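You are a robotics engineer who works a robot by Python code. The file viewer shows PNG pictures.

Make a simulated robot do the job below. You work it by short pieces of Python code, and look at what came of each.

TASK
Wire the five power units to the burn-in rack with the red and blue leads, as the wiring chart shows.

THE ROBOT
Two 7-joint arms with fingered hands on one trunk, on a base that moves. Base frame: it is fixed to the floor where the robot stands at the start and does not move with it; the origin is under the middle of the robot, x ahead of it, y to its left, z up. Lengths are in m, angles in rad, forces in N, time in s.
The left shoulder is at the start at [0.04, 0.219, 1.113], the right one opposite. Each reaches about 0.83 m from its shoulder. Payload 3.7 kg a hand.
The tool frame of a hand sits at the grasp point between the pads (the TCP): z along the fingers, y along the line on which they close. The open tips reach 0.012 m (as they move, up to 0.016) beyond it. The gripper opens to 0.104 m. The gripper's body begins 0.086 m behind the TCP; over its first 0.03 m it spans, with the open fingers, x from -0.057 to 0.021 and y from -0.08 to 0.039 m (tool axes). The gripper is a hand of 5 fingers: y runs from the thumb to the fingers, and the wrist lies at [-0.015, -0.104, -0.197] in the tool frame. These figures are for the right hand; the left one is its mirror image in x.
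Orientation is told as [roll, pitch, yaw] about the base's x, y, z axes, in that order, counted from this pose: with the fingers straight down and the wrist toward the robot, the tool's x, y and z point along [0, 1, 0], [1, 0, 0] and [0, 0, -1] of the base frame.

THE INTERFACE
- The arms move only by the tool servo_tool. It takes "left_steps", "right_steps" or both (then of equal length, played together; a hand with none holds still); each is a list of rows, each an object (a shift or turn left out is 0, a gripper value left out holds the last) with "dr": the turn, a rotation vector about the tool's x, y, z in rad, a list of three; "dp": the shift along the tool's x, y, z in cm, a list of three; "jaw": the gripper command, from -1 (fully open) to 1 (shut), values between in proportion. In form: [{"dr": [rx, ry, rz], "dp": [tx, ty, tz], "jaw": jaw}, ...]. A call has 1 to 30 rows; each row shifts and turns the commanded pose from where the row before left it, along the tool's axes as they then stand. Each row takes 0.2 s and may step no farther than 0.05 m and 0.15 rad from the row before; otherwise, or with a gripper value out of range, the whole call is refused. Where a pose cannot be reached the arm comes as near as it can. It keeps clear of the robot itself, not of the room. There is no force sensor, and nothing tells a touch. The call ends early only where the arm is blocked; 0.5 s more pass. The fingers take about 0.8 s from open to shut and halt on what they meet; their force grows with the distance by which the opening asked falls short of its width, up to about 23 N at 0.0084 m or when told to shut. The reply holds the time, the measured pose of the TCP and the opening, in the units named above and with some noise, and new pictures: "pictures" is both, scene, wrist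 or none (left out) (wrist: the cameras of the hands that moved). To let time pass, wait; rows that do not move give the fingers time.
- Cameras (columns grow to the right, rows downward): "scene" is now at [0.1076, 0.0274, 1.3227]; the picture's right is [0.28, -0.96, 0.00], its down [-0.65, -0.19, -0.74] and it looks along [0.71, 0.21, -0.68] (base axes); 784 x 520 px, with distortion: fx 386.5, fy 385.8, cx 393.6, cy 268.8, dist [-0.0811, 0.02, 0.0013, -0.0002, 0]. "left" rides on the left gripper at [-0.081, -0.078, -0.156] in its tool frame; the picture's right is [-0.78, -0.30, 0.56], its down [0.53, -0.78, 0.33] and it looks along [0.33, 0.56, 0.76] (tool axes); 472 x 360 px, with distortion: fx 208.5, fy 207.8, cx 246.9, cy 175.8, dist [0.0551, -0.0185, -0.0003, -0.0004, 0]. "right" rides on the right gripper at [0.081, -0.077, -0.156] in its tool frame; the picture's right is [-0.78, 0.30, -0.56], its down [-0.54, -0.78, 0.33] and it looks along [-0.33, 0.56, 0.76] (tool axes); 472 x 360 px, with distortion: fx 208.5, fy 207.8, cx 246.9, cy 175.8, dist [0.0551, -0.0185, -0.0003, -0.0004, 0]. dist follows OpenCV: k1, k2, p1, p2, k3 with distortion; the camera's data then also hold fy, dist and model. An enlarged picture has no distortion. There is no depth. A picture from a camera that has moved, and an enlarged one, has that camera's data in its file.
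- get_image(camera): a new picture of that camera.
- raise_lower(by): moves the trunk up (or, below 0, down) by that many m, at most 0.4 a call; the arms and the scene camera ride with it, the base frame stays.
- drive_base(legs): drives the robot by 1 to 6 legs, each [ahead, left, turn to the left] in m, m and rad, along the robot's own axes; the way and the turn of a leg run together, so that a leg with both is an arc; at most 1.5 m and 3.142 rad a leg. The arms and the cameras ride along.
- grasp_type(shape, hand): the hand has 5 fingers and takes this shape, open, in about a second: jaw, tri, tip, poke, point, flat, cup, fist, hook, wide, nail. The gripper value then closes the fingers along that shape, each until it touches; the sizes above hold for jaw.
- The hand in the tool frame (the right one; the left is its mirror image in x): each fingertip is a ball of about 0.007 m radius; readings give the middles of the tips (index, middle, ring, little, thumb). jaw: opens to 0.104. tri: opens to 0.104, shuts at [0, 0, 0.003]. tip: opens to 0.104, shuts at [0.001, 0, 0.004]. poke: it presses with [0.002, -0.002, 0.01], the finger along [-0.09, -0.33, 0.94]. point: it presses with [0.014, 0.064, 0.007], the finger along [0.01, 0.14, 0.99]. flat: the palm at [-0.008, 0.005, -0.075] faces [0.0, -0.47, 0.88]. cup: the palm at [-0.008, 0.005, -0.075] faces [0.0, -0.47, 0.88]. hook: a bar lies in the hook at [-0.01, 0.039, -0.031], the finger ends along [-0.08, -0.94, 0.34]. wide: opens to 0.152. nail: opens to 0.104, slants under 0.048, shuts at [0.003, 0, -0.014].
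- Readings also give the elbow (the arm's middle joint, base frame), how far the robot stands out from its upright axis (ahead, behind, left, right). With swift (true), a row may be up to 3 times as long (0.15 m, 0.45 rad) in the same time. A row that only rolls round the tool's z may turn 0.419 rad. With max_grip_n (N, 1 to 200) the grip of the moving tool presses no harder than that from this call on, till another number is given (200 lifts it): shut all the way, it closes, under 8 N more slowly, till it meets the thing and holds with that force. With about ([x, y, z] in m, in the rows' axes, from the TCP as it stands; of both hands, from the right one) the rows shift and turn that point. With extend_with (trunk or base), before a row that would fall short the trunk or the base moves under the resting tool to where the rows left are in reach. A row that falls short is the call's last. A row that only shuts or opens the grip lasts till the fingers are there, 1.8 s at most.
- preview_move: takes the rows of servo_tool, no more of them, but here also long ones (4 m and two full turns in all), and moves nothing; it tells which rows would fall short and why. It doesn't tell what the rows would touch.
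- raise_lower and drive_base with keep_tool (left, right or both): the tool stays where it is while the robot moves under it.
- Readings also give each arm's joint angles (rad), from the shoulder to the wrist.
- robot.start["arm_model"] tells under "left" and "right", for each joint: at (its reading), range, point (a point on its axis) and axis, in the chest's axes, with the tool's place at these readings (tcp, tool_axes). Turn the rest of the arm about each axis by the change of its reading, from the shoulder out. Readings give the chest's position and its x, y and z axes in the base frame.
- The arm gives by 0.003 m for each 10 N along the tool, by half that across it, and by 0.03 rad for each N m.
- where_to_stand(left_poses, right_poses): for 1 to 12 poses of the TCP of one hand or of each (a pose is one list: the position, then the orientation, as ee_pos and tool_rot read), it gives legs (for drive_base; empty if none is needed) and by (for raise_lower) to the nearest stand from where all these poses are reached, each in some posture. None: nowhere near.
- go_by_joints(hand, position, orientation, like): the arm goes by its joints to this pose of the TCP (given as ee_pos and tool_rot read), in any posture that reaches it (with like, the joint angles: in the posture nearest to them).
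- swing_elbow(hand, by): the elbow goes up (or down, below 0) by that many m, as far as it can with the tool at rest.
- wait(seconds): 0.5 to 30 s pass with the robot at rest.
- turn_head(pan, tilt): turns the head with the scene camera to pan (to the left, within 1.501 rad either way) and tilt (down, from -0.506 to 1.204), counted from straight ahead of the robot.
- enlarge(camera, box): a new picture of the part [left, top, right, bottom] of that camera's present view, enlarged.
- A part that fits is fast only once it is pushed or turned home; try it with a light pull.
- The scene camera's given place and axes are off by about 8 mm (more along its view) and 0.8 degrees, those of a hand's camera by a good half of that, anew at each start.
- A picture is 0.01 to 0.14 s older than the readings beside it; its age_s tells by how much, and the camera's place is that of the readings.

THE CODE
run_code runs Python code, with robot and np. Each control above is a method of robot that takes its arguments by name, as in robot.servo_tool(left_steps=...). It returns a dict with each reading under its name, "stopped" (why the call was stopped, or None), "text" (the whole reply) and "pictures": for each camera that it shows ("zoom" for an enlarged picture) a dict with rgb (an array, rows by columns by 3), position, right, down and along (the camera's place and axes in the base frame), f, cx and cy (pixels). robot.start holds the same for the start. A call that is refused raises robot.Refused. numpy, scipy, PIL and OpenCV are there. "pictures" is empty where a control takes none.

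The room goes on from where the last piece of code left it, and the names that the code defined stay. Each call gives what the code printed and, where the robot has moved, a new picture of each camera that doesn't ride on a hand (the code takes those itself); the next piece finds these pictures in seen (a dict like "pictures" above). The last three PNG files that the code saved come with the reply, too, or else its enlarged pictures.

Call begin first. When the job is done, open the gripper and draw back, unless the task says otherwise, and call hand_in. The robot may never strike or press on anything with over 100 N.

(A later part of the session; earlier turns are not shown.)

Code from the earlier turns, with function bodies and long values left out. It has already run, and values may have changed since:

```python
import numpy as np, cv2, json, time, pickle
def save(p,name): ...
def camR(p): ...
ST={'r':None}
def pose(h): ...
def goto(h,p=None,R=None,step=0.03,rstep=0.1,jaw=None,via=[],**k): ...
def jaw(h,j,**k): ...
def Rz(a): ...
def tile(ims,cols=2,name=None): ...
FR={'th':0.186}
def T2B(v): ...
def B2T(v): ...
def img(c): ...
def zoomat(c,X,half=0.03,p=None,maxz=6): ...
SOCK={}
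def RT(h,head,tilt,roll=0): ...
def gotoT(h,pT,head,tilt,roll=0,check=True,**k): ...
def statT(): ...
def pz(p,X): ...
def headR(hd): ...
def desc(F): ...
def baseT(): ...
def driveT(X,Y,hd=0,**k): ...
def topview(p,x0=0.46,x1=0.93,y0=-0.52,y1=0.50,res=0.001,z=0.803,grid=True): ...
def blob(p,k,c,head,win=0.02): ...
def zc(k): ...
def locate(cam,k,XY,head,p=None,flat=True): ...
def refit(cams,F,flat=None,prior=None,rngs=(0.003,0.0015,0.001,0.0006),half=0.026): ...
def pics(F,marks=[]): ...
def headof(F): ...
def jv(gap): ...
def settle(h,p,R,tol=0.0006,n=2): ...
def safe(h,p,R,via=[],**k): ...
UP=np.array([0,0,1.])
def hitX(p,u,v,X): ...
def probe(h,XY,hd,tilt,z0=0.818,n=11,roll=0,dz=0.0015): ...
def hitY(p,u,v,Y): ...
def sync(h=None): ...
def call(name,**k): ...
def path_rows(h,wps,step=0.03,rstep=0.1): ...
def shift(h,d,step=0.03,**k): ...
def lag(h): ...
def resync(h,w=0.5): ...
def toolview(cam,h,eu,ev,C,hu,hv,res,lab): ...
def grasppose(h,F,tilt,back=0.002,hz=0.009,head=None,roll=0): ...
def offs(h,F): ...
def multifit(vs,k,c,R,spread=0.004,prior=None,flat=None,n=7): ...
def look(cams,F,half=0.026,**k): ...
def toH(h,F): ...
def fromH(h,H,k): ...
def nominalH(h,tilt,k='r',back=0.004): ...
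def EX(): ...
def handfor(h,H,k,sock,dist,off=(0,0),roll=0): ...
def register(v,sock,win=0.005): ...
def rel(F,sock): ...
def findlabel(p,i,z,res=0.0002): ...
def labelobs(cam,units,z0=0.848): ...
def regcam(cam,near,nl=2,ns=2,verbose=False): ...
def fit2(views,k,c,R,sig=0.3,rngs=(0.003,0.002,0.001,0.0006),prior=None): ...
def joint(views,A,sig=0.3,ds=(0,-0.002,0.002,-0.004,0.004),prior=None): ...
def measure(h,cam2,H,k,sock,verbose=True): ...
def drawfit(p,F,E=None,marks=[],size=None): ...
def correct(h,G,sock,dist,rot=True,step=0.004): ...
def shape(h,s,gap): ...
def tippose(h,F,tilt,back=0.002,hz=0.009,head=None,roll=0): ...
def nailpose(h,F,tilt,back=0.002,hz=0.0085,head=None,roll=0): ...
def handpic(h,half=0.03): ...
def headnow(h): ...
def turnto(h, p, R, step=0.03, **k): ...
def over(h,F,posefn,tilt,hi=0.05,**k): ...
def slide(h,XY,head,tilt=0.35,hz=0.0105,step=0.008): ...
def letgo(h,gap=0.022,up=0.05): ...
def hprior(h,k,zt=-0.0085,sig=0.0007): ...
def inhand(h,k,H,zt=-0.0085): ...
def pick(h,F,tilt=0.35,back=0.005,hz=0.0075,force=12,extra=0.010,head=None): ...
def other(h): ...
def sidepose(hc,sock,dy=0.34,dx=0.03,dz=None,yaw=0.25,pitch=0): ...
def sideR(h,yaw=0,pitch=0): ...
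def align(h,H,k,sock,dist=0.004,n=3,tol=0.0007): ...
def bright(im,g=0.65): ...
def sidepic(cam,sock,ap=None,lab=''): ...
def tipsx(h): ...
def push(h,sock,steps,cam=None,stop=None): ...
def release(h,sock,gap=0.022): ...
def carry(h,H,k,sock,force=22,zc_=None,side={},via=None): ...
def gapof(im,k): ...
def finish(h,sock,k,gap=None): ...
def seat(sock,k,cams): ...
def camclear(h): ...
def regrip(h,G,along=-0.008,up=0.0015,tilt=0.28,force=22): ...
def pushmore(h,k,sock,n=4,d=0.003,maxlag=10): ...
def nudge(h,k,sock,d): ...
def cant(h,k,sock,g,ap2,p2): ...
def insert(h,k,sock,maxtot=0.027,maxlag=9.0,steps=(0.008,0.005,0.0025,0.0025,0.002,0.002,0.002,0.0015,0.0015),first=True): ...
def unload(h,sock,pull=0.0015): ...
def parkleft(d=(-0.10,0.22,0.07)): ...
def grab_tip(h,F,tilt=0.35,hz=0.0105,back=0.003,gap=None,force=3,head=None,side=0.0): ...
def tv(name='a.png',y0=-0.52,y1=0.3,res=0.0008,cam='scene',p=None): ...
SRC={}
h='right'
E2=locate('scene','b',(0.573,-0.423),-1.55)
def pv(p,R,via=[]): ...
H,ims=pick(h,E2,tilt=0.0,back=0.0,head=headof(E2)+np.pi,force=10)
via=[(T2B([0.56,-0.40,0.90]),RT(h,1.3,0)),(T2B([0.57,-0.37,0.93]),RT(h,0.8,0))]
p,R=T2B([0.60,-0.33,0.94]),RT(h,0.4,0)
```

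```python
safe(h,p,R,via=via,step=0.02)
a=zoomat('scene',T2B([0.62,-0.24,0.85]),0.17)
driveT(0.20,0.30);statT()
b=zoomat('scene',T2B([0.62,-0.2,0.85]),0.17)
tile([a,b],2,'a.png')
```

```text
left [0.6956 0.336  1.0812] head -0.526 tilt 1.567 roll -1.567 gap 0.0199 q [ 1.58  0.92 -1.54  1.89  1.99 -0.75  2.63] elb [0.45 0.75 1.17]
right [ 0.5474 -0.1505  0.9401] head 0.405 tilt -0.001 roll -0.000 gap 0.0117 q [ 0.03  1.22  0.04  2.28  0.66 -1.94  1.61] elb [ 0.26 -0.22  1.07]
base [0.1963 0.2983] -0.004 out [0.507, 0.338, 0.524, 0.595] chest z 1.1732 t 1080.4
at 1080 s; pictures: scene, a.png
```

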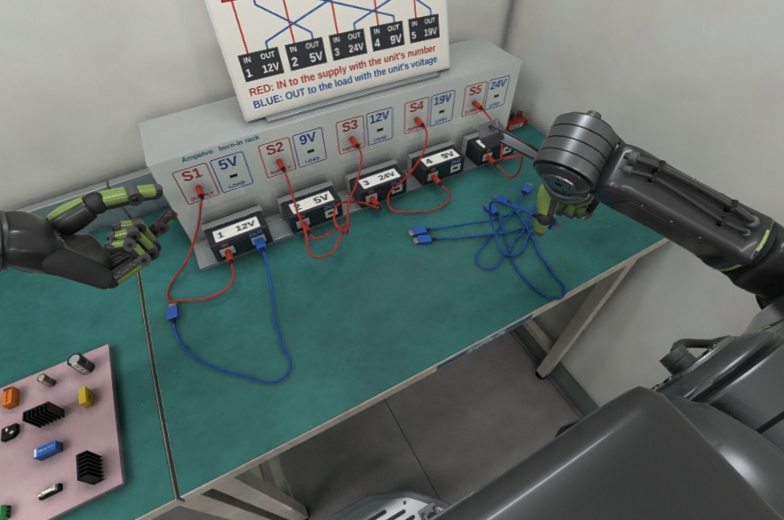

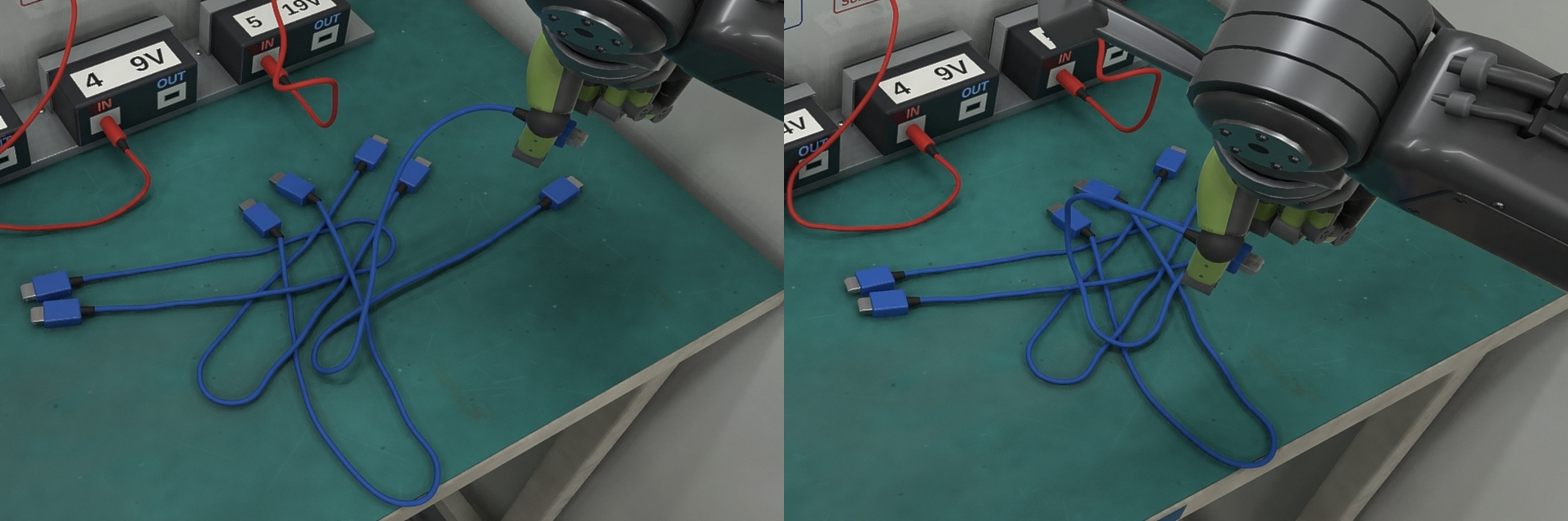

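```python
src='''
def place(h,XY,head,tilt=0.0,hz=0.0085,gap=0.030,up=0.06,via=[]):
    R=RT(h,head,tilt);b=T2B([XY[0],XY[1],0.8+hz]);p=b-R@np.array([0.002 if h=='right' else -0.002,0,-0.0145])
    safe(h,p+UP*0.035,R,via=via,step=0.02);resync(h,0.5);goto(h,p+UP*0.008,R,step=0.01);goto(h,p,R,step=0.004);print('place lag',lag(h)[:3],ST['r'][h+'_finger_gap'])
    jaw(h,jv(gap),max_grip_n=12);call('wait',seconds=0.5);im=handpic(h,0.04);shift(h,UP*0.016,step=0.008);shift(h,UP*(up-0.016),step=0.02);return im
'''
open('lib25.py','w').write(src);exec(src)
driveT(0.20,0.47)
a=zoomat('scene',T2B([0.62,-0.15,0.85]),0.17)
im=place(h,(0.555,0.05),0.0)
statT()
gotoT(h,[0.62,-0.0,0.98],0.3,0.1)
b=img('right')
tile([a,im,b],2,'a.png')
```

```text
place lag [-0.9 -1.7 -0.7] 0.0117
left [0.7006 0.5075 1.0815] head -0.131 tilt 1.569 roll -1.570 gap 0.0199 q [ 1.58  0.92 -1.54  1.89  1.99 -0.75  2.63] elb [0.46 0.93 1.18]
right [0.553  0.0499 0.8524] head 0.001 tilt -0.001 roll -0.003 gap 0.0301 q [ 0.46  1.16 -0.71  2.12  0.65 -2.02  2.22] elb [ 0.31 -0.04  1.05]
base [0.199  0.4702] -0.008 out [0.508, 0.338, 0.524, 0.582] chest z 1.1711 t 1089.7
at 1091 s; pictures: scene, a.png
```

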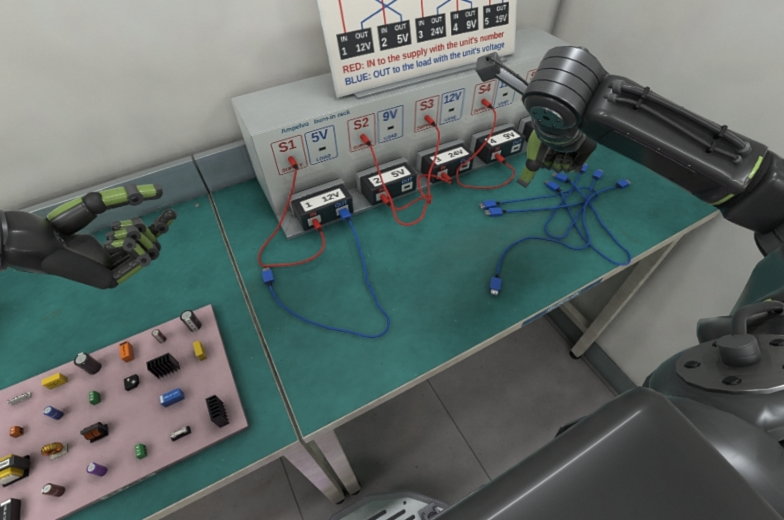

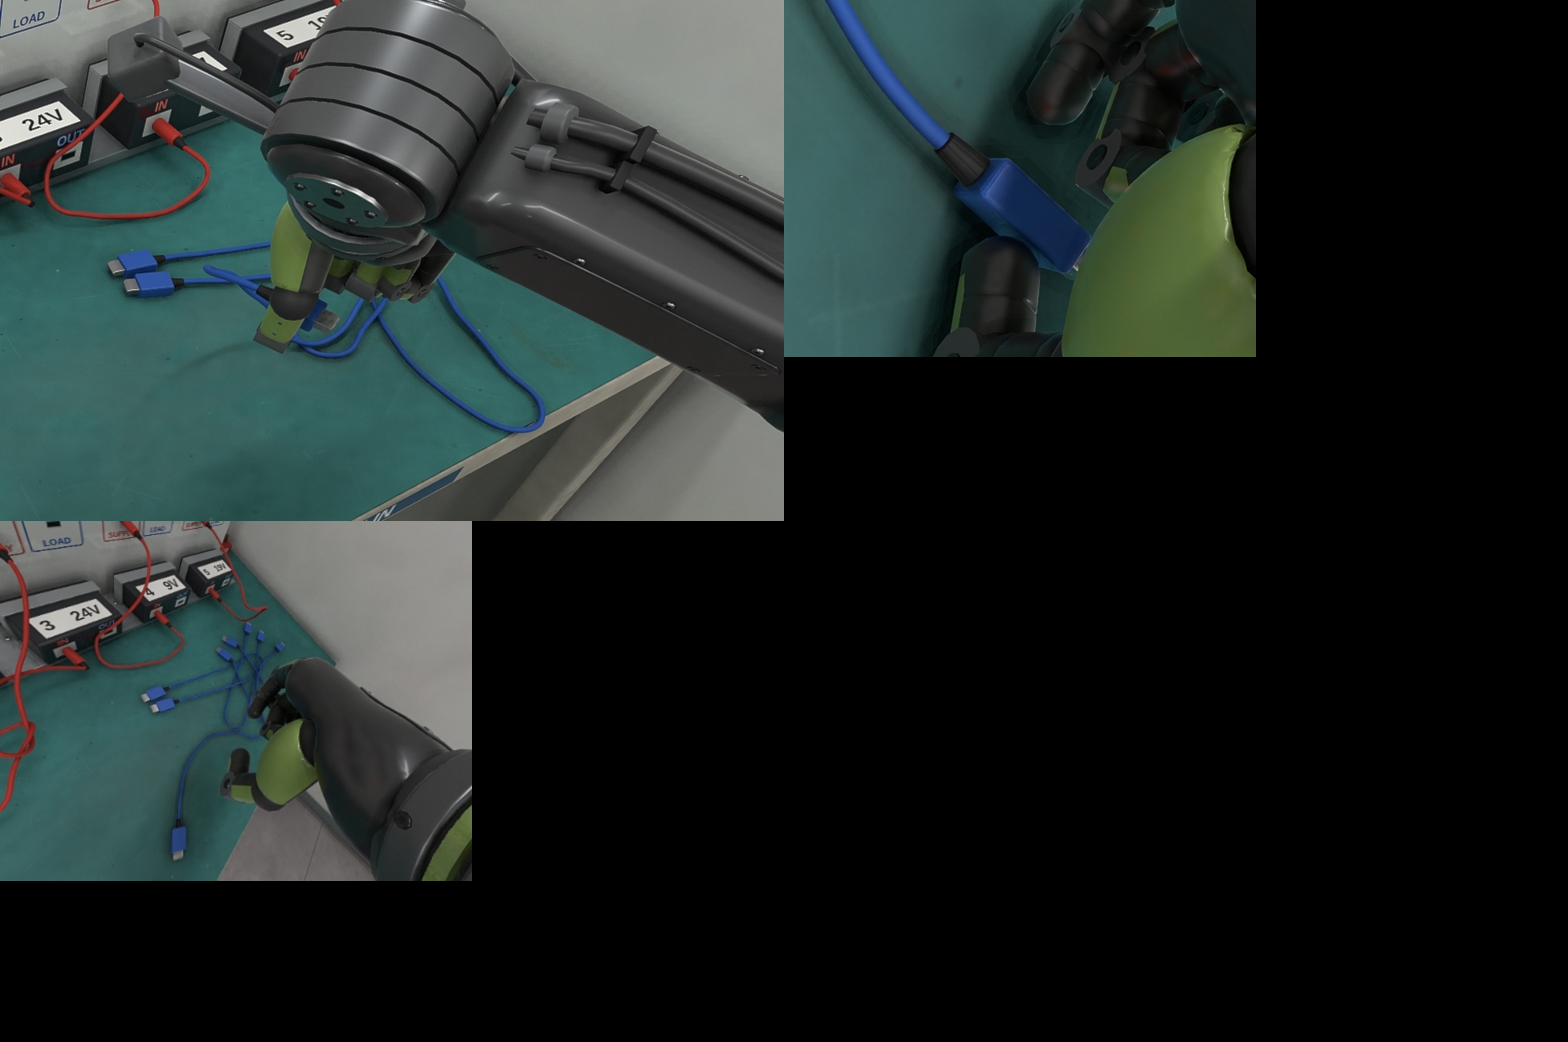

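```python
z=zoomat('scene',T2B([0.56,0.05,0.8]),0.04);z2=zoomat('right',T2B([0.56,0.05,0.8]),0.04)
tile([z,z2],2,'b.png')
tv('a.png',-0.52,0.2,0.0007)
```

```text
at 1091 s; pictures: b.png, a.png
```

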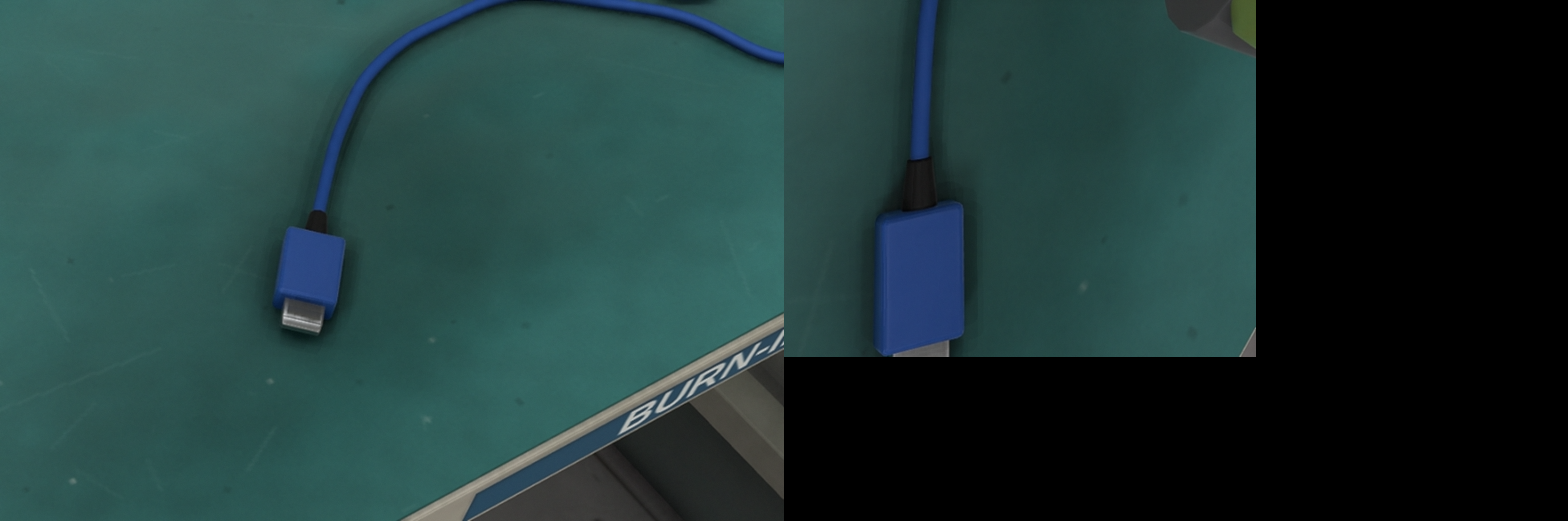

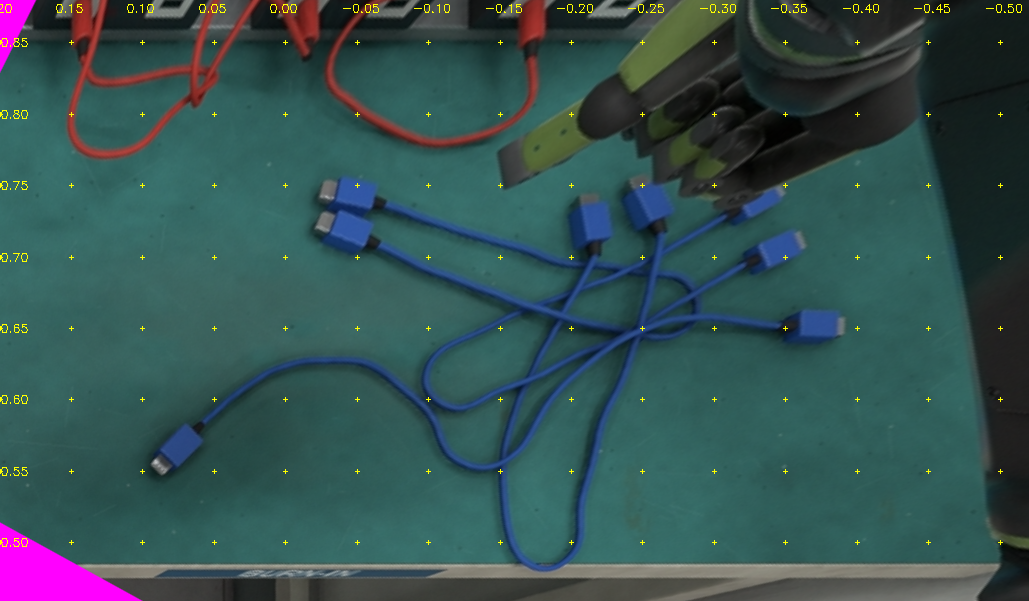

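```python
gotoT(h,[0.66,0.05,1.0],0.6,0.1)
driveT(0.25,0.15)
E1=locate('scene','b',(0.648,-0.368),-1.57);print(desc(E1) if E1 else None)
tv('a.png',-0.52,0.2,0.0007);statT()
```

```text
c [ 0.6497 -0.3649  0.8045] head -1.609 pitch(up) -0.006 roll -0.004 inl [128] rms [0.047]
left [0.7503 0.1916 1.0824] head -0.132 tilt 1.569 roll -1.570 gap 0.0199 q [ 1.58  0.92 -1.54  1.89  1.99 -0.75  2.63] elb [0.51 0.61 1.18]
right [ 0.7103 -0.2675  0.9997] head 0.599 tilt 0.101 roll -0.002 gap 0.0301 q [ 0.8   1.19 -0.56  2.03  0.77 -1.82  1.47] elb [ 0.39 -0.35  1.09]
base [0.2496 0.1551] -0.006 out [0.508, 0.337, 0.523, 0.587] chest z 1.1727 t 1095.4
at 1095 s; pictures: scene, a.png
```

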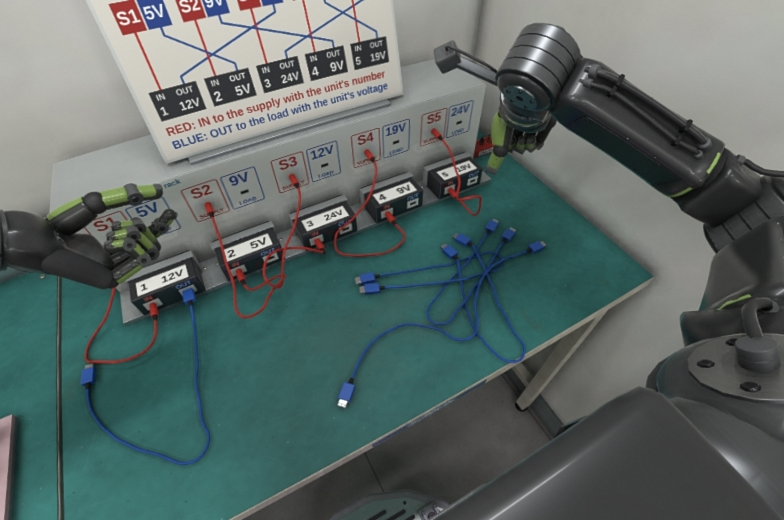

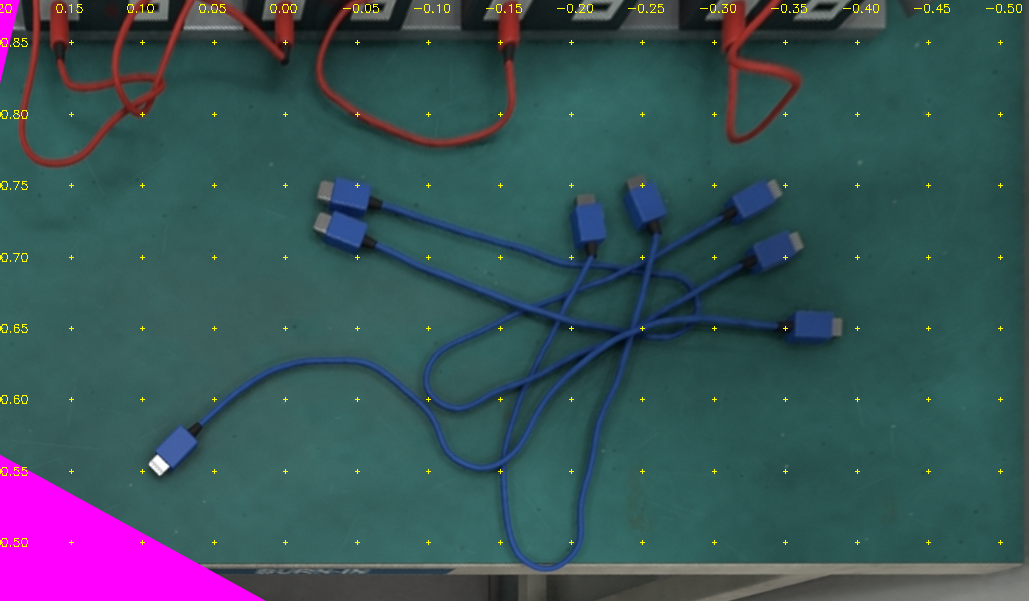

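```python
H,ims=pick(h,E1,tilt=0.0,back=0.001,head=headof(E1)+np.pi,force=10,extra=0.008)
tile(ims,2,'a.png');statT()
```

```text
pick lag [-0.6 -0.4 -1.1] gap 0.0132 0.0132
c [ 0.6467 -0.3657  0.8257] head -1.639 pitch(up) -0.016 roll -0.016 inl [85] rms [0.064] plug in tool [ 2.3 -2.1 -8.1] axis [-0.999 -0.035  0.017]; tips along/side/up [[-1.6, 15.2, 4.8], [-0.4, -13.8, 6.5]] gap 0.0109
left [0.7516 0.191  1.0819] head -0.206 tilt 1.565 roll -1.568 gap 0.0199 q [ 1.58  0.92 -1.54  1.89  1.99 -0.75  2.63] elb [0.51 0.61 1.18]
right [ 0.6487 -0.368   0.8176] head 1.537 tilt -0.001 roll -0.003 gap 0.0109 q [ 0.19  1.65 -0.8   1.71  1.3  -0.32  0.35] elb [ 0.3  -0.38  1.18]
base [0.2495 0.1551] -0.006 out [0.508, 0.338, 0.523, 0.597] chest z 1.1713 t 1105.5
at 1105 s; pictures: scene, a.png
```

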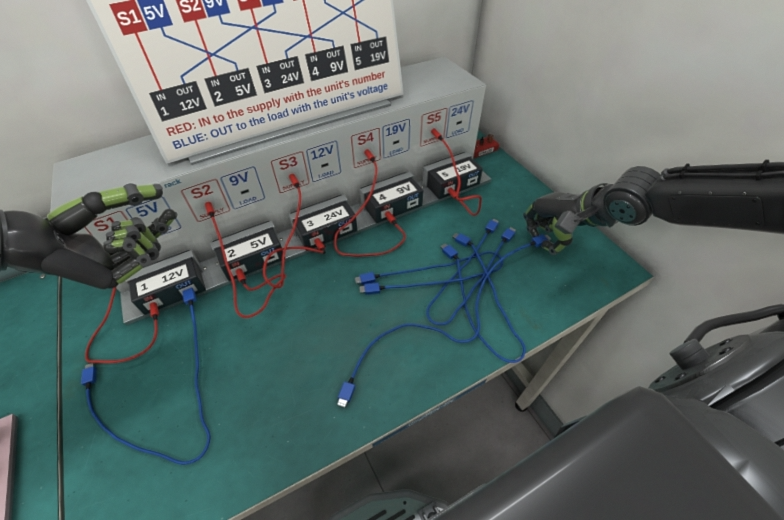

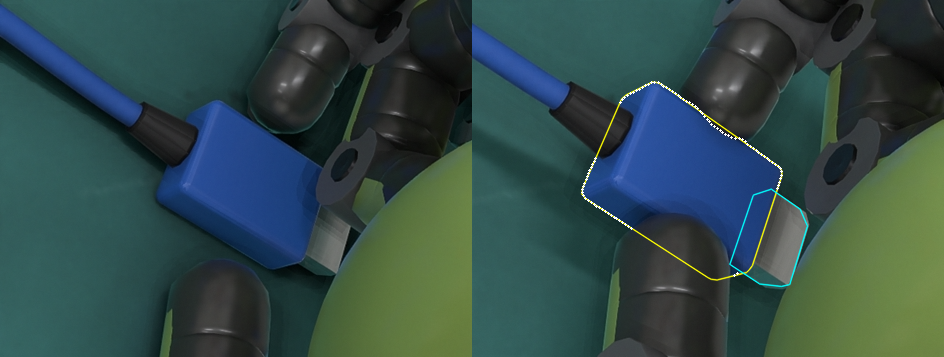

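```python
parkleft((-0.12,0.2,0.0))
shift(h,UP*0.05,step=0.015)
via=[(T2B([0.68,-0.33,0.91]),RT(h,2.0,0)),(T2B([0.72,-0.2,0.95]),RT(h,2.7,0)),(T2B([0.72,0.0,0.95]),RT(h,3.14,0))]
p,R=T2B([0.69,0.16,0.90]),RT(h,3.3,0)
print(pv(p,R,via))
safe(h,p,R,via=via,step=0.02);statT()
tv('a.png',-0.52,0.3,0.0008)
```

```text
every row is in reach
left [0.6304 0.3953 1.0811] head -0.307 tilt 1.570 roll -1.571 gap 0.0199 q [ 1.44  1.64 -1.4   2.09  2.37 -1.04  2.07] elb [0.3  0.69 1.18]
right [0.6878 0.1604 0.9012] head -2.982 tilt 0.008 roll 0.003 gap 0.0113 q [ 0.97  0.36 -0.96  1.62  1.43 -1.43 -0.72] elb [ 0.55 -0.16  1.01]
base [0.2495 0.1551] -0.006 out [0.521, 0.337, 0.602, 0.389] chest z 1.173 t 1117.2
at 1117 s; pictures: scene, a.png
```

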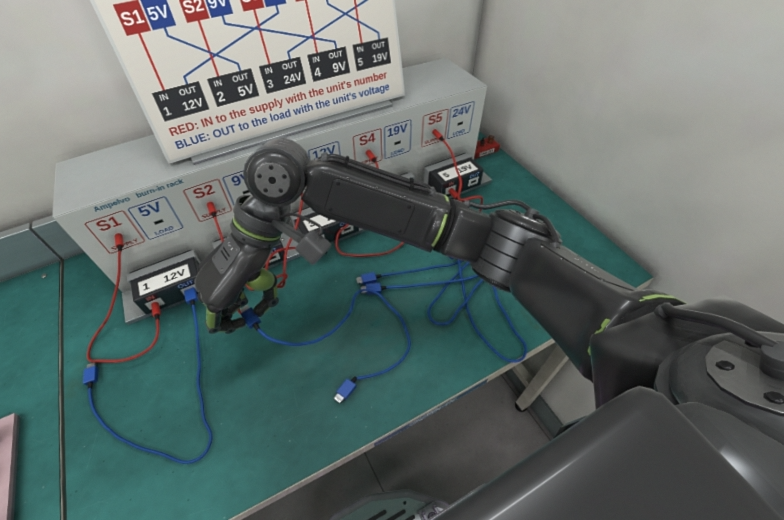

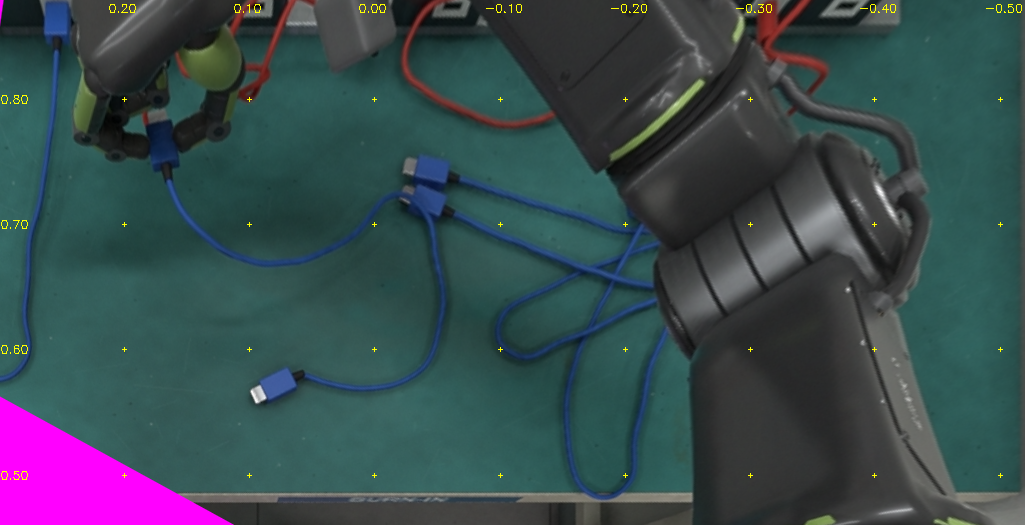

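```python
im=place(h,(0.685,0.175),3.4)
p,R=T2B([0.72,-0.25,1.0]),RT(h,0.6,0.2)
turnto(h,p,R,via=[(T2B([0.69,0.05,0.97]),RT(h,2.2,0.0))])
t=tv(None,-0.52,0.3,0.0008)
tile([t,im],1,'a.png')
```

```text
place lag [ 0.2 -0.8 -0.5] 0.0117
at 1132 s; pictures: scene, a.png
```

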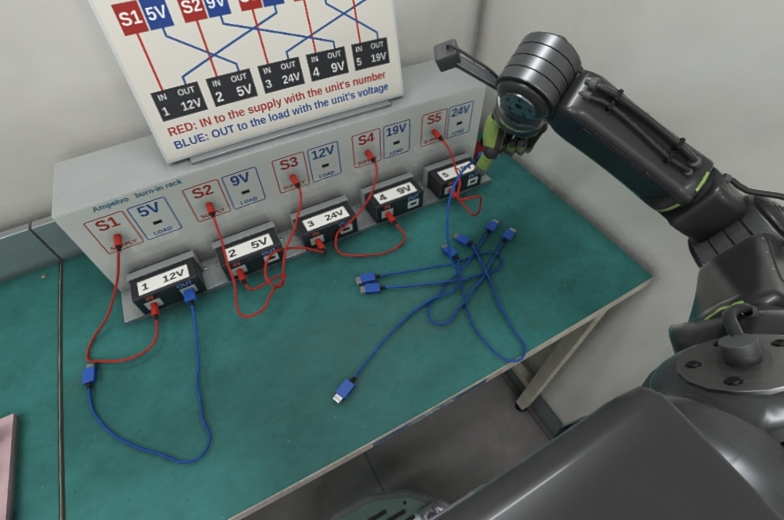

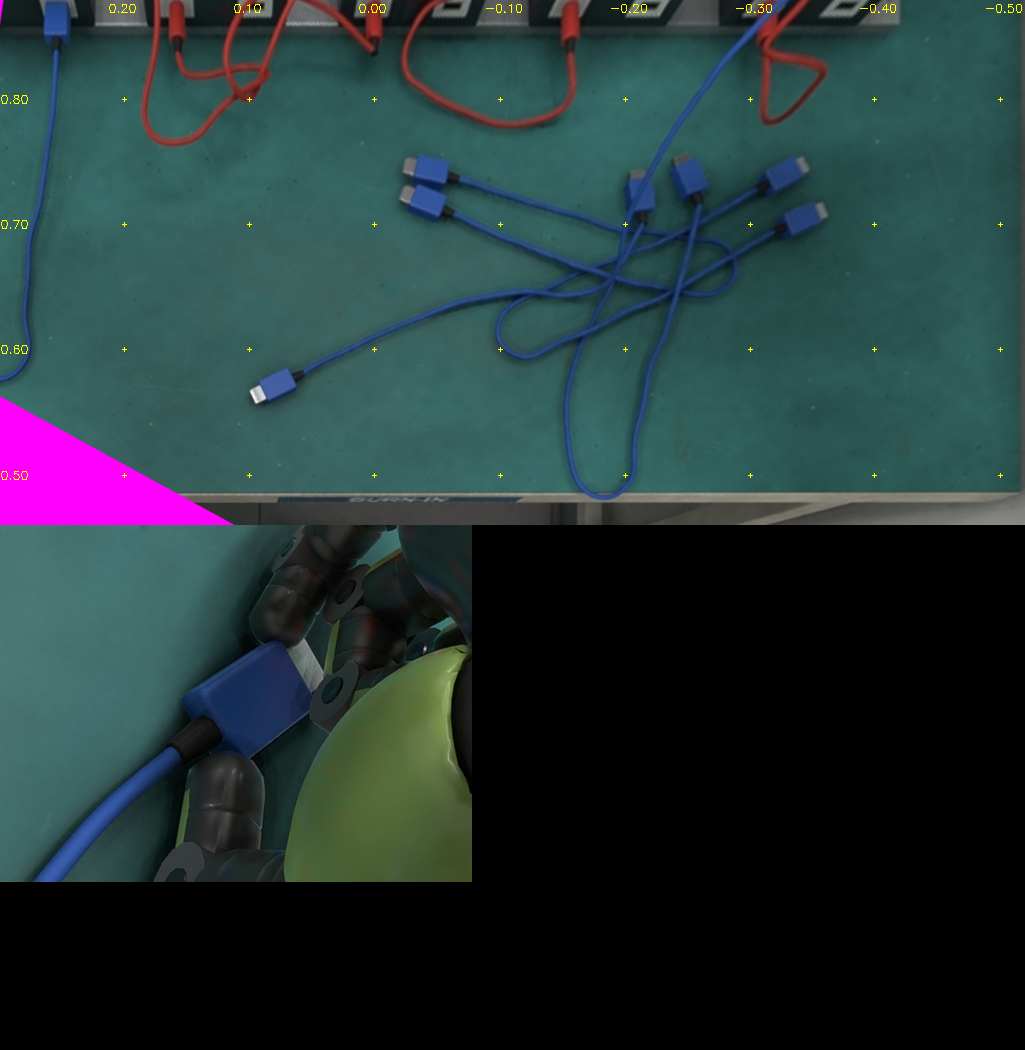

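```python
a=handpic(h,0.04);p,R=pose(h);b=zoomat('scene',p,0.05);tile([a,b],2,'a.png');statT()
```

```text
left [0.6313 0.3936 1.0814] head 2.452 tilt -1.571 roll -1.571 gap 0.0199 q [ 1.44  1.64 -1.4   2.09  2.38 -1.05  2.07] elb [0.3  0.69 1.18]
right [ 0.7207 -0.2514  1.0009] head 0.601 tilt 0.199 roll -0.003 gap 0.0295 q [ 0.67  1.12 -0.41  2.06  0.71 -1.8   1.48] elb [ 0.39 -0.35  1.07]
base [0.2495 0.1551] -0.006 out [0.506, 0.338, 0.6, 0.58] chest z 1.1736 t 1131.6
at 1132 s; pictures: a.png
```

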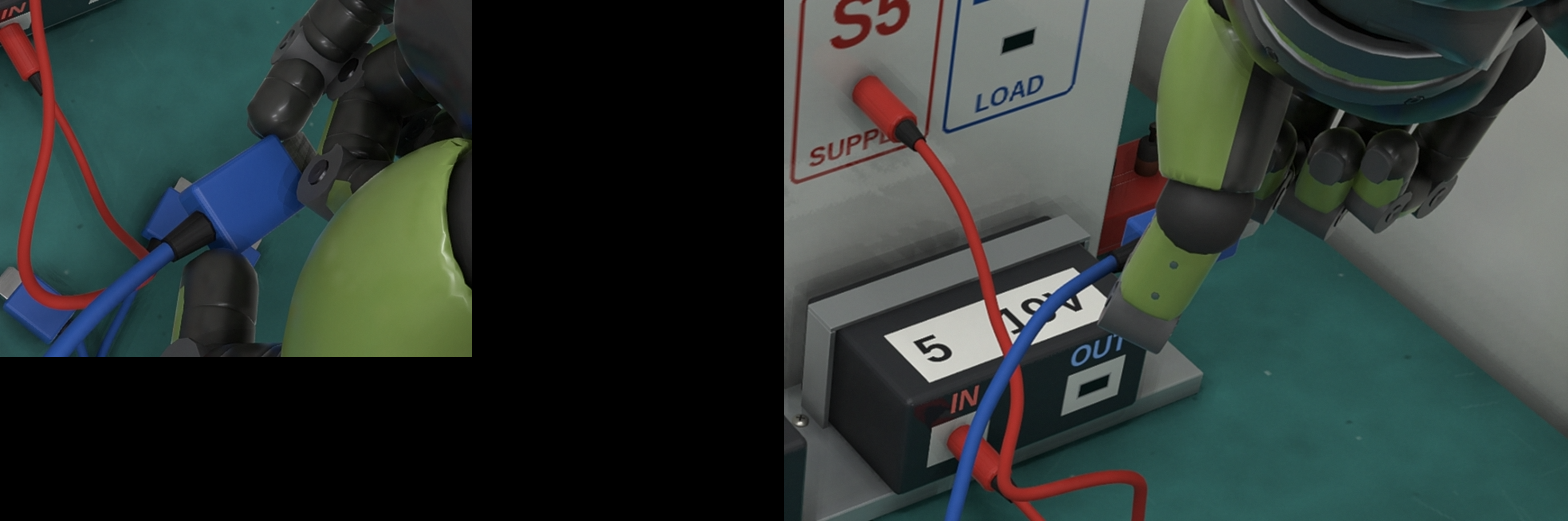

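```python
via=[(T2B([0.70,-0.15,0.93]),RT(h,1.3,0.1)),(T2B([0.69,0.02,0.90]),RT(h,2.1,0.0))]
safe(h,T2B([0.68,0.16,0.86]),RT(h,2.7,0),via=via,step=0.012,rstep=0.06)
a=handpic(h,0.04)
im=place(h,(0.68,0.17),2.7,gap=0.048,hz=0.009,up=0.04)
b=handpic(h,0.06)
tile([a,im,b],3,'a.png')
```

```text
place lag [ 1.  -1.1  0.3] 0.0295
at 1147 s; pictures: scene, a.png
```

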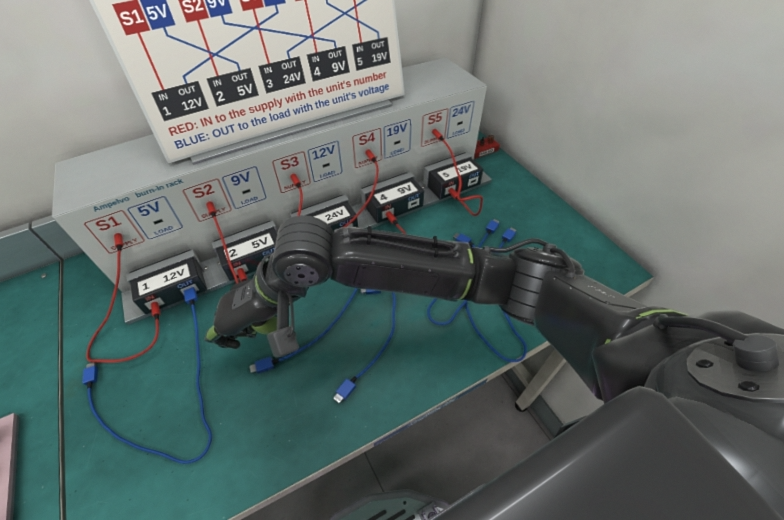

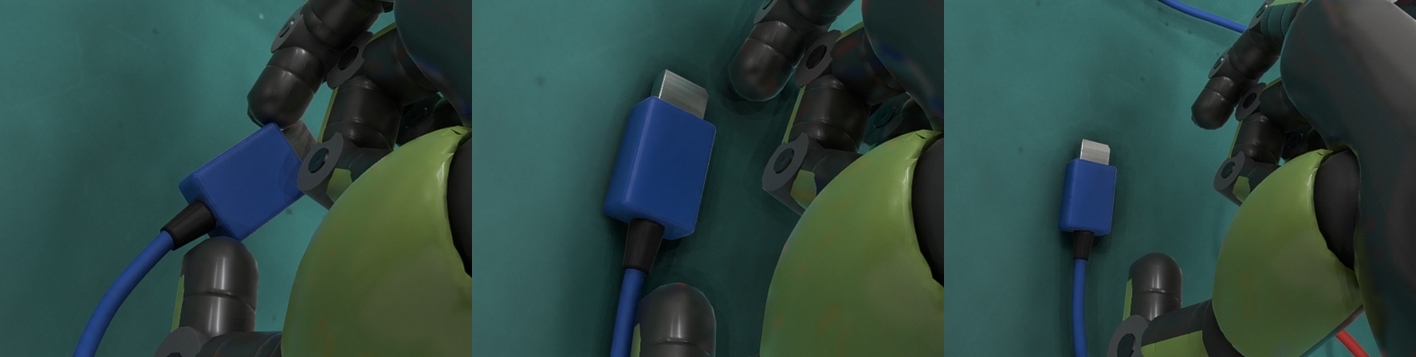

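```python
shift(h,UP*0.08)
turnto(h,T2B([0.70,-0.22,1.0]),RT(h,0.6,0.2),via=[(T2B([0.69,0.0,0.98]),RT(h,1.8,0.0))])
driveT(0.24,0.47)
gotoT(h,[0.74,0.04,0.93],0.0,0.3)
call('wait',seconds=0.5)
a=zoomat('scene',SOCK['O2']+T2B([-0.04,0,0.01]),0.07);b=zoomat('right',SOCK['O2']+T2B([-0.03,0,0.01]),0.07)
tile([a,b],2,'a.png');statT()
```

```text
left [0.6213 0.7062 1.0812] head -0.558 tilt 1.570 roll -1.570 gap 0.0199 q [ 1.44  1.64 -1.4   2.09  2.38 -1.05  2.07] elb [0.29 1.   1.18]
right [0.7392 0.039  0.9292] head -0.002 tilt 0.295 roll 0.002 gap 0.0476 q [ 0.67  0.89 -0.54  1.85  0.36 -1.98  1.96] elb [0.43 0.01 1.02]
base [0.2415 0.4678] -0.007 out [0.504, 0.337, 0.601, 0.539] chest z 1.1726 t 1158.6
at 1159 s; pictures: scene, a.png
```

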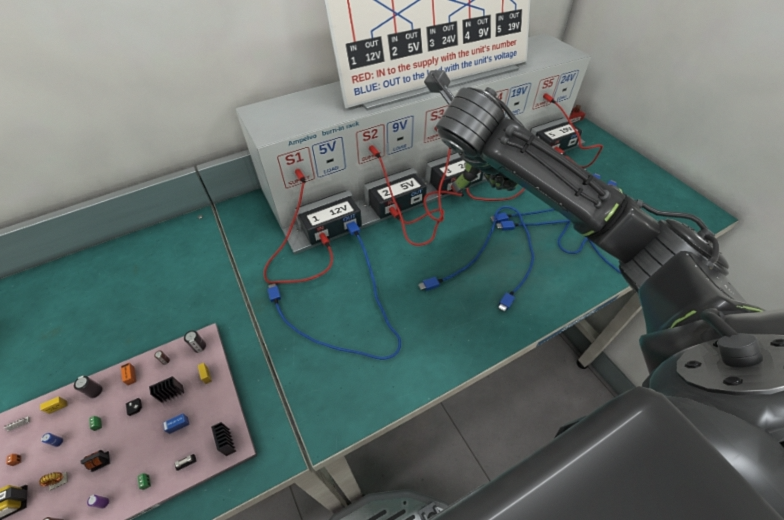

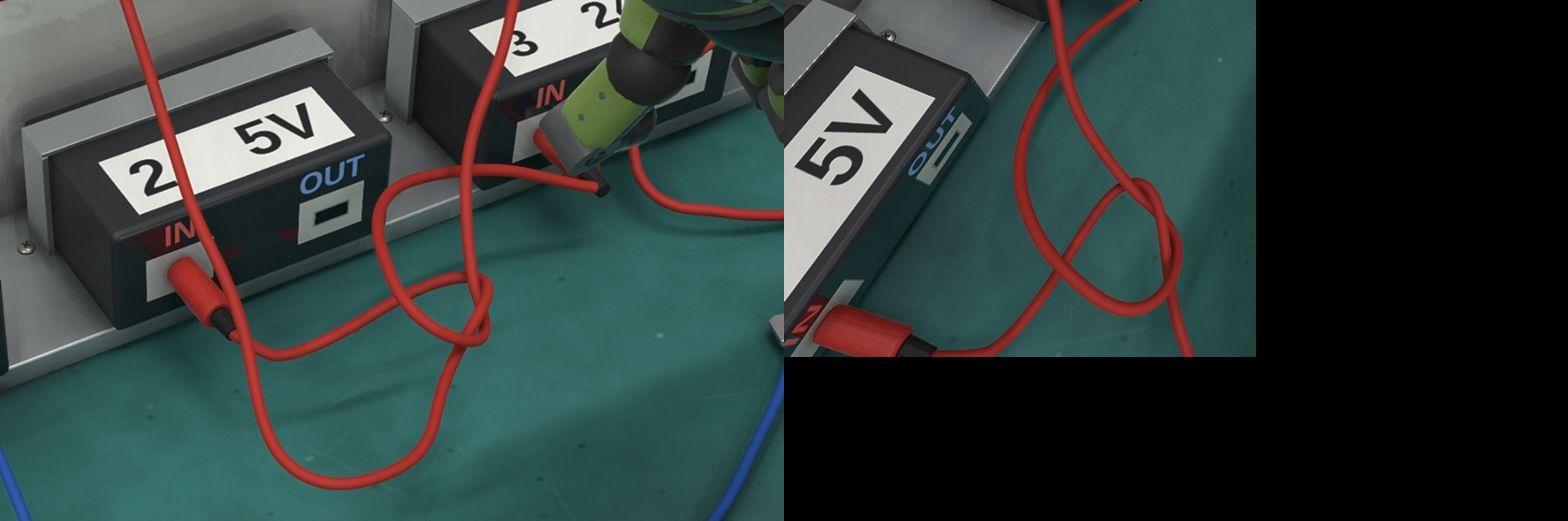

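```python
src='''
def redmask(p,k='r'):
    I=p['rgb'].astype(float);r,g,b=I[...,0],I[...,1],I[...,2]
    m=(r>1.8*g)&(r>1.8*b)&(r>55) if k=='r' else (b>1.35*g)&(b>1.7*r)&(b>45)
    return m
def cloud(vs,lo,hi,k='r',res=0.0015,dil=0.001):
    g=np.stack(np.meshgrid(*[np.arange(a,b,res) for a,b in zip(lo,hi)],indexing='ij'),-1).reshape(-1,3)
    X=g@Rz(FR['th']).T+T2B([0,0,0]);ok=np.ones(len(g),bool)
    for p in vs:
        p['_M']=camR(p);uv=pz(p,X[ok]);d=np.linalg.norm(X.mean(0)-p['position']);r=max(1,int(round(dil*p['f']/d)))
        m=cv2.dilate(redmask(p,k).astype(np.uint8),cv2.getStructuringElement(cv2.MORPH_ELLIPSE,(2*r+1,2*r+1)));H,W=m.shape
        u=np.round(uv[:,0]).astype(int);v=np.round(uv[:,1]).astype(int);ins=(u>=0)&(u<W)&(v>=0)&(v<H)
        o=np.zeros(len(u),bool);o[ins]=m[v[ins],u[ins]]>0;ok[np.where(ok)[0]]=o
    return g[ok]
def showcloud(P,S,half=0.09,px=540):
    ims=[]
    for (a,sa),(b,sb),c,name in [((1,-1),(0,-1),2,'top: colour z'),((0,1),(2,-1),1,'side: colour Y'),((1,-1),(2,-1),0,'front: colour X')]:
        im=np.full((px,px,3),40,np.uint8);s=px/2/half;C=S+np.array([-0.04,0,0.02])
        f=lambda X:(int(px/2+sa*(X[a]-C[a])*s),int(px/2+sb*(X[b]-C[b])*s))
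        for i in range(-12,13):
            X=S+i*0.02;u,v=f(X);cv2.line(im,(u,0),(u,px),(70,70,70));cv2.line(im,(0,v),(px,v),(70,70,70));cv2.putText(im,str(i*20),(u-10,12),0,0.35,(255,255,0));cv2.putText(im,str(i*20),(0,v+4),0,0.35,(255,255,0))
        col=cv2.applyColorMap(np.clip(128+(P[:,c]-S[c]-(-0.04 if c==0 else 0))/0.04*128,0,255).astype(np.uint8)[:,None],cv2.COLORMAP_JET)[:,0,::-1]
        for X,cc in zip(P,col): cv2.circle(im,f(X),2,tuple(int(x) for x in cc),-1)
        cv2.drawMarker(im,f(S),(255,255,255),cv2.MARKER_TILTED_CROSS,14,2);cv2.putText(im,name,(20,px-10),0,0.5,(255,255,255));ims.append(im)
    return tile(ims,3)
'''
open('lib26.py','w').write(src);exec(src)
print(T2B([0,0,0]),SRC['pz'][1],SRC['regcam'][1])
safe('left',*sidepose('left','O2',dz=0.185));call('wait',seconds=0.5)
S=B2T(SOCK['O2']);c=SOCK['O2']+T2B([-0.04,0,0.01]);vs=[]
for cam in['left','right','scene']:
    ap,sh,p,i=regcam(cam,SOCK['O2']);print(i);vs.append(ap(zoomat(cam,c,0.075,p)))
P=cloud(vs,S+[-0.11,-0.09,-0.03],S+[0.0,0.09,0.08]);print(len(P))
save(showcloud(P,S),'a.png');save(vs[0],'b.png')
```

```text
[0. 0. 0.] def pz(p,X):
    Y=(X-p['position'])@p['_M']; return Y[:,:2]/Y[:,2:]*p['f']+[p['cx'],p['cy']] def regcam(cam,near,nl=2,ns=2,verbose=False):
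    p=img(cam);o=p['position'];cons=[];got=[]
    def ang(X): return np.linalg.norm(np.array(X)-near)
    us=sorted(range(1,6),key=lambda i:ang(SOCK[f'I{i}']+T2B([0.02,-0.03,0.025])));n=0
    for i in us[:3]:
        I=B2T(SOCK[f'I{i}']);C_=T2B([I[0]+0.021,I[1]-0.03,ZL])
        if not inview(p,C_,10) or n>=nl: continue
        v=zoomat(cam,C_,0.046,p);e,im=findlabel(v,i,ZL)
        if not e: continue
        m=0
        for k,x in e.items():
            if x is None: continue
            ax=1 if k[0]=='y' else 0;mod=I[ax]+LAB[k]
            if abs(x[0]-mod)>0.0025*np.linalg.norm(o-C_)/abs(o[2]-ZL): continue
            P=B2T(C_);P[ax]=x[0];Q=B2T(C_);Q[ax]=mod;cons.append((unit(T2B(P)-o),T2B(Q),T2B([1,0,0] if ax else [0,1,0])));m+=1
        if m>=2: n+=1
        got.append(f'lab{i}:{m}')
    n=0
    for k in sorted(SOCK,key=lambda k:ang(SOCK[k]))[:6]:
        d=B2T(unit(SOCK[k]-o))
        if k in USED or n>=ns or d[0]<0.17 or not inview(p,SOCK[k],8): continue
        b,im=findsock(zoomat(cam,SOCK[k],0.03,p),k,0.003/max(d[0],0.4))
        if b is None: continue
        for l in(T2B([0,1,0]),UP): cons.append((unit(b[1]-o),SOCK[k],l))
        n+=1;got.append(k)
    def res(x):
        Rw=Rot.from_rotvec(x[3:]*0.0015).as_matrix();oo=o+x[:3]*0.0007
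        return np.r_[[(Q-oo)@unit(np.cross(Rw@d,l))/0.00015 for d,Q,l in cons],x]
    while True:
        s=least_squares(res,np.zeros(6),loss='cauchy',f_scale=4.0);e_=np.abs(res(s.x)[:len(cons)])
        if len(cons)==0 or e_.max()<3.5: break
        cons.pop(int(e_.argmax()));got.append('drop')
    t=s.x[:3]*0.0007;Rw=Rot.from_rotvec(s.x[3:]*0.0015).as_matrix()
    sh=t+(Rw-np.eye(3))@(near-o)
    info='%s %s shift %s res %.2f'%(cam,got,(B2T(sh)*1000).round(1),np.abs(res(s.x)[:len(cons)]).max()*0.15 if cons else 0)
    if verbose: print(info)
    def ap(v):
        w={k:x for k,x in v.items() if k[0]!='_'};w['position']=v['position']+t
        for k in('right','down','along'): w[k]=Rw@v[k]
        return w
    return ap,sh,p,info
!! goto err left [-0.001   0.0022 -0.0027] [-0.0008 -0.0001 -0.0023]
left ['lab2:4', 'lab3:4', 'L2'] shift [ 0.7  0.5 -0.2] res 0.16
right ['lab2:3', 'lab3:3', 'O2'] shift [0.1 1.6 0.6] res 0.15
scene ['lab2:3', 'lab3:2', 'O2', 'L2'] shift [-0.3  0.8 -0.7] res 0.13
9364
at 1164 s; pictures: scene, a.png, b.png
```

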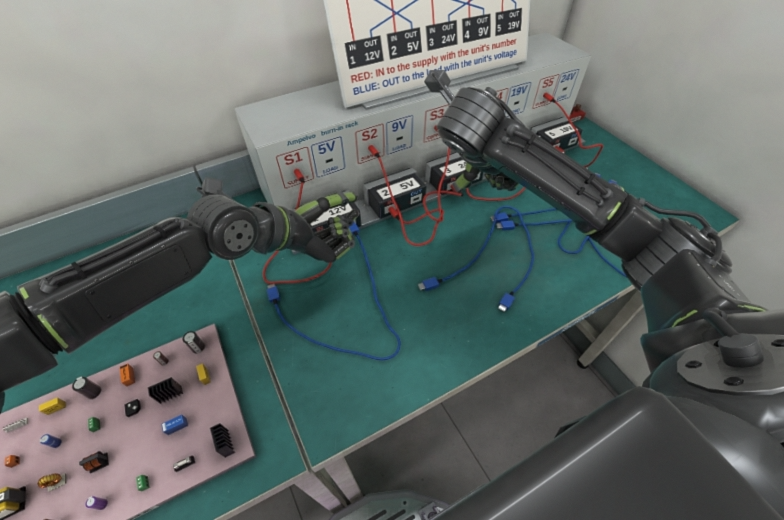

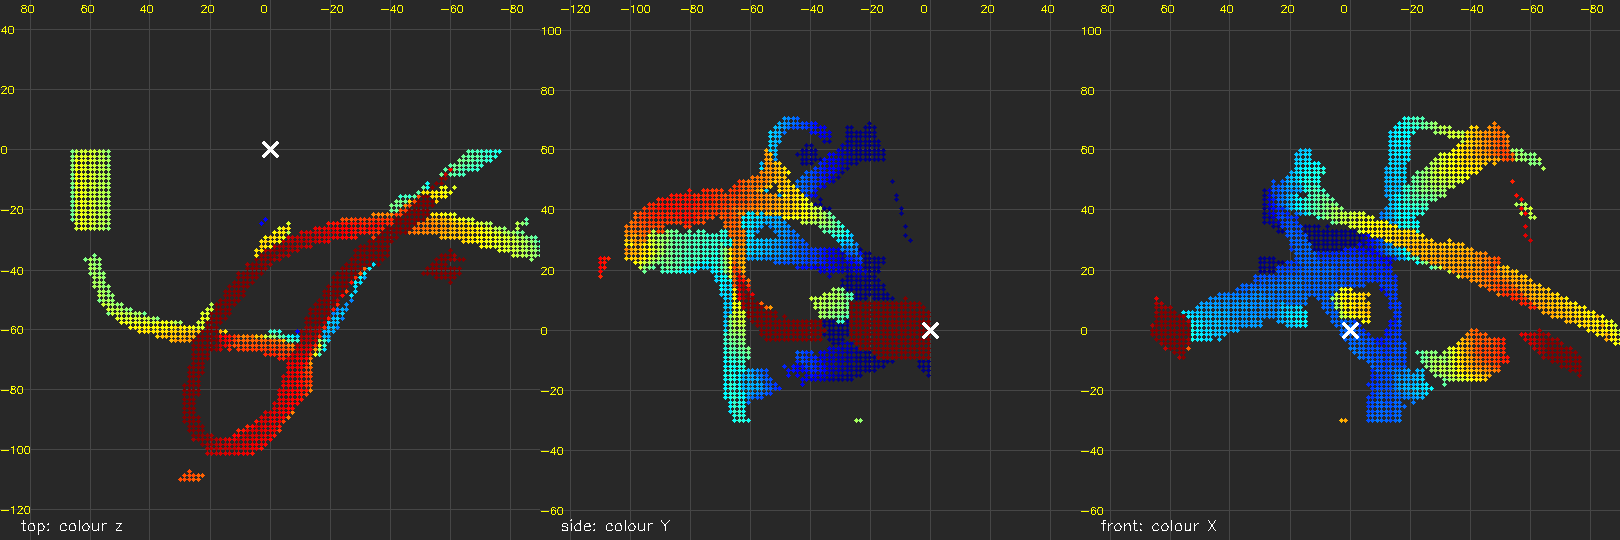

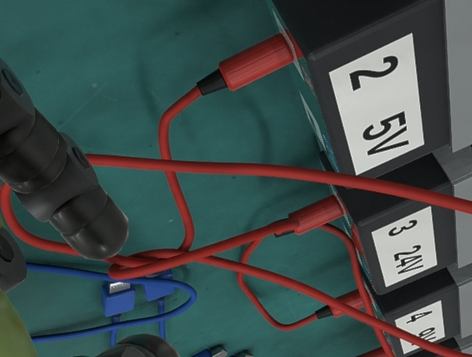

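```python
parkleft((-0.08,0.2,0.08))
F=locate('scene','b',(0.675,0.168),1.5);print(desc(F))
H,ims=pick(h,F,tilt=0.3,back=0.005)
tile(ims,2,'a.png');statT()
```

```text
!! goto err left [-0.0002  0.0015 -0.0039] [-0.0028 -0.0003 -0.0013]
c [0.6666 0.1742 0.8045] head 1.443 pitch(up) -0.000 roll -0.001 inl [132] rms [0.058]
!! goto err right [0.0027 0.0012 0.0007] [ 0.0009  0.0011 -0.0045]
pick lag [0.5 0.3 0.8] gap 0.0127 0.0127
c [0.6649 0.1742 0.8263] head 1.466 pitch(up) -0.004 roll 0.048 inl [88] rms [0.052] plug in tool [ 6.9 -2.2 -6.6] axis [ 0.954 -0.019  0.301]; tips along/side/up [[-5.0, 14.5, 5.3], [-6.1, -13.2, 6.6]] gap 0.0116
left [0.7005 0.4635 1.0189] head -0.220 tilt 1.565 roll -1.568 gap 0.0199 q [ 1.3   0.86 -1.4   2.04  1.58 -0.7   2.9 ] elb [0.5  0.91 1.12]
right [0.6666 0.1694 0.818 ] head 1.447 tilt 0.301 roll -0.001 gap 0.0116 q [ 0.2   1.27 -0.64  2.07  0.7  -0.74  1.11] elb [ 0.32 -0.05  1.07]
base [0.2415 0.4678] -0.007 out [0.479, 0.337, 0.513, 0.594] chest z 1.1713 t 1178.4
at 1178 s; pictures: scene, a.png
```

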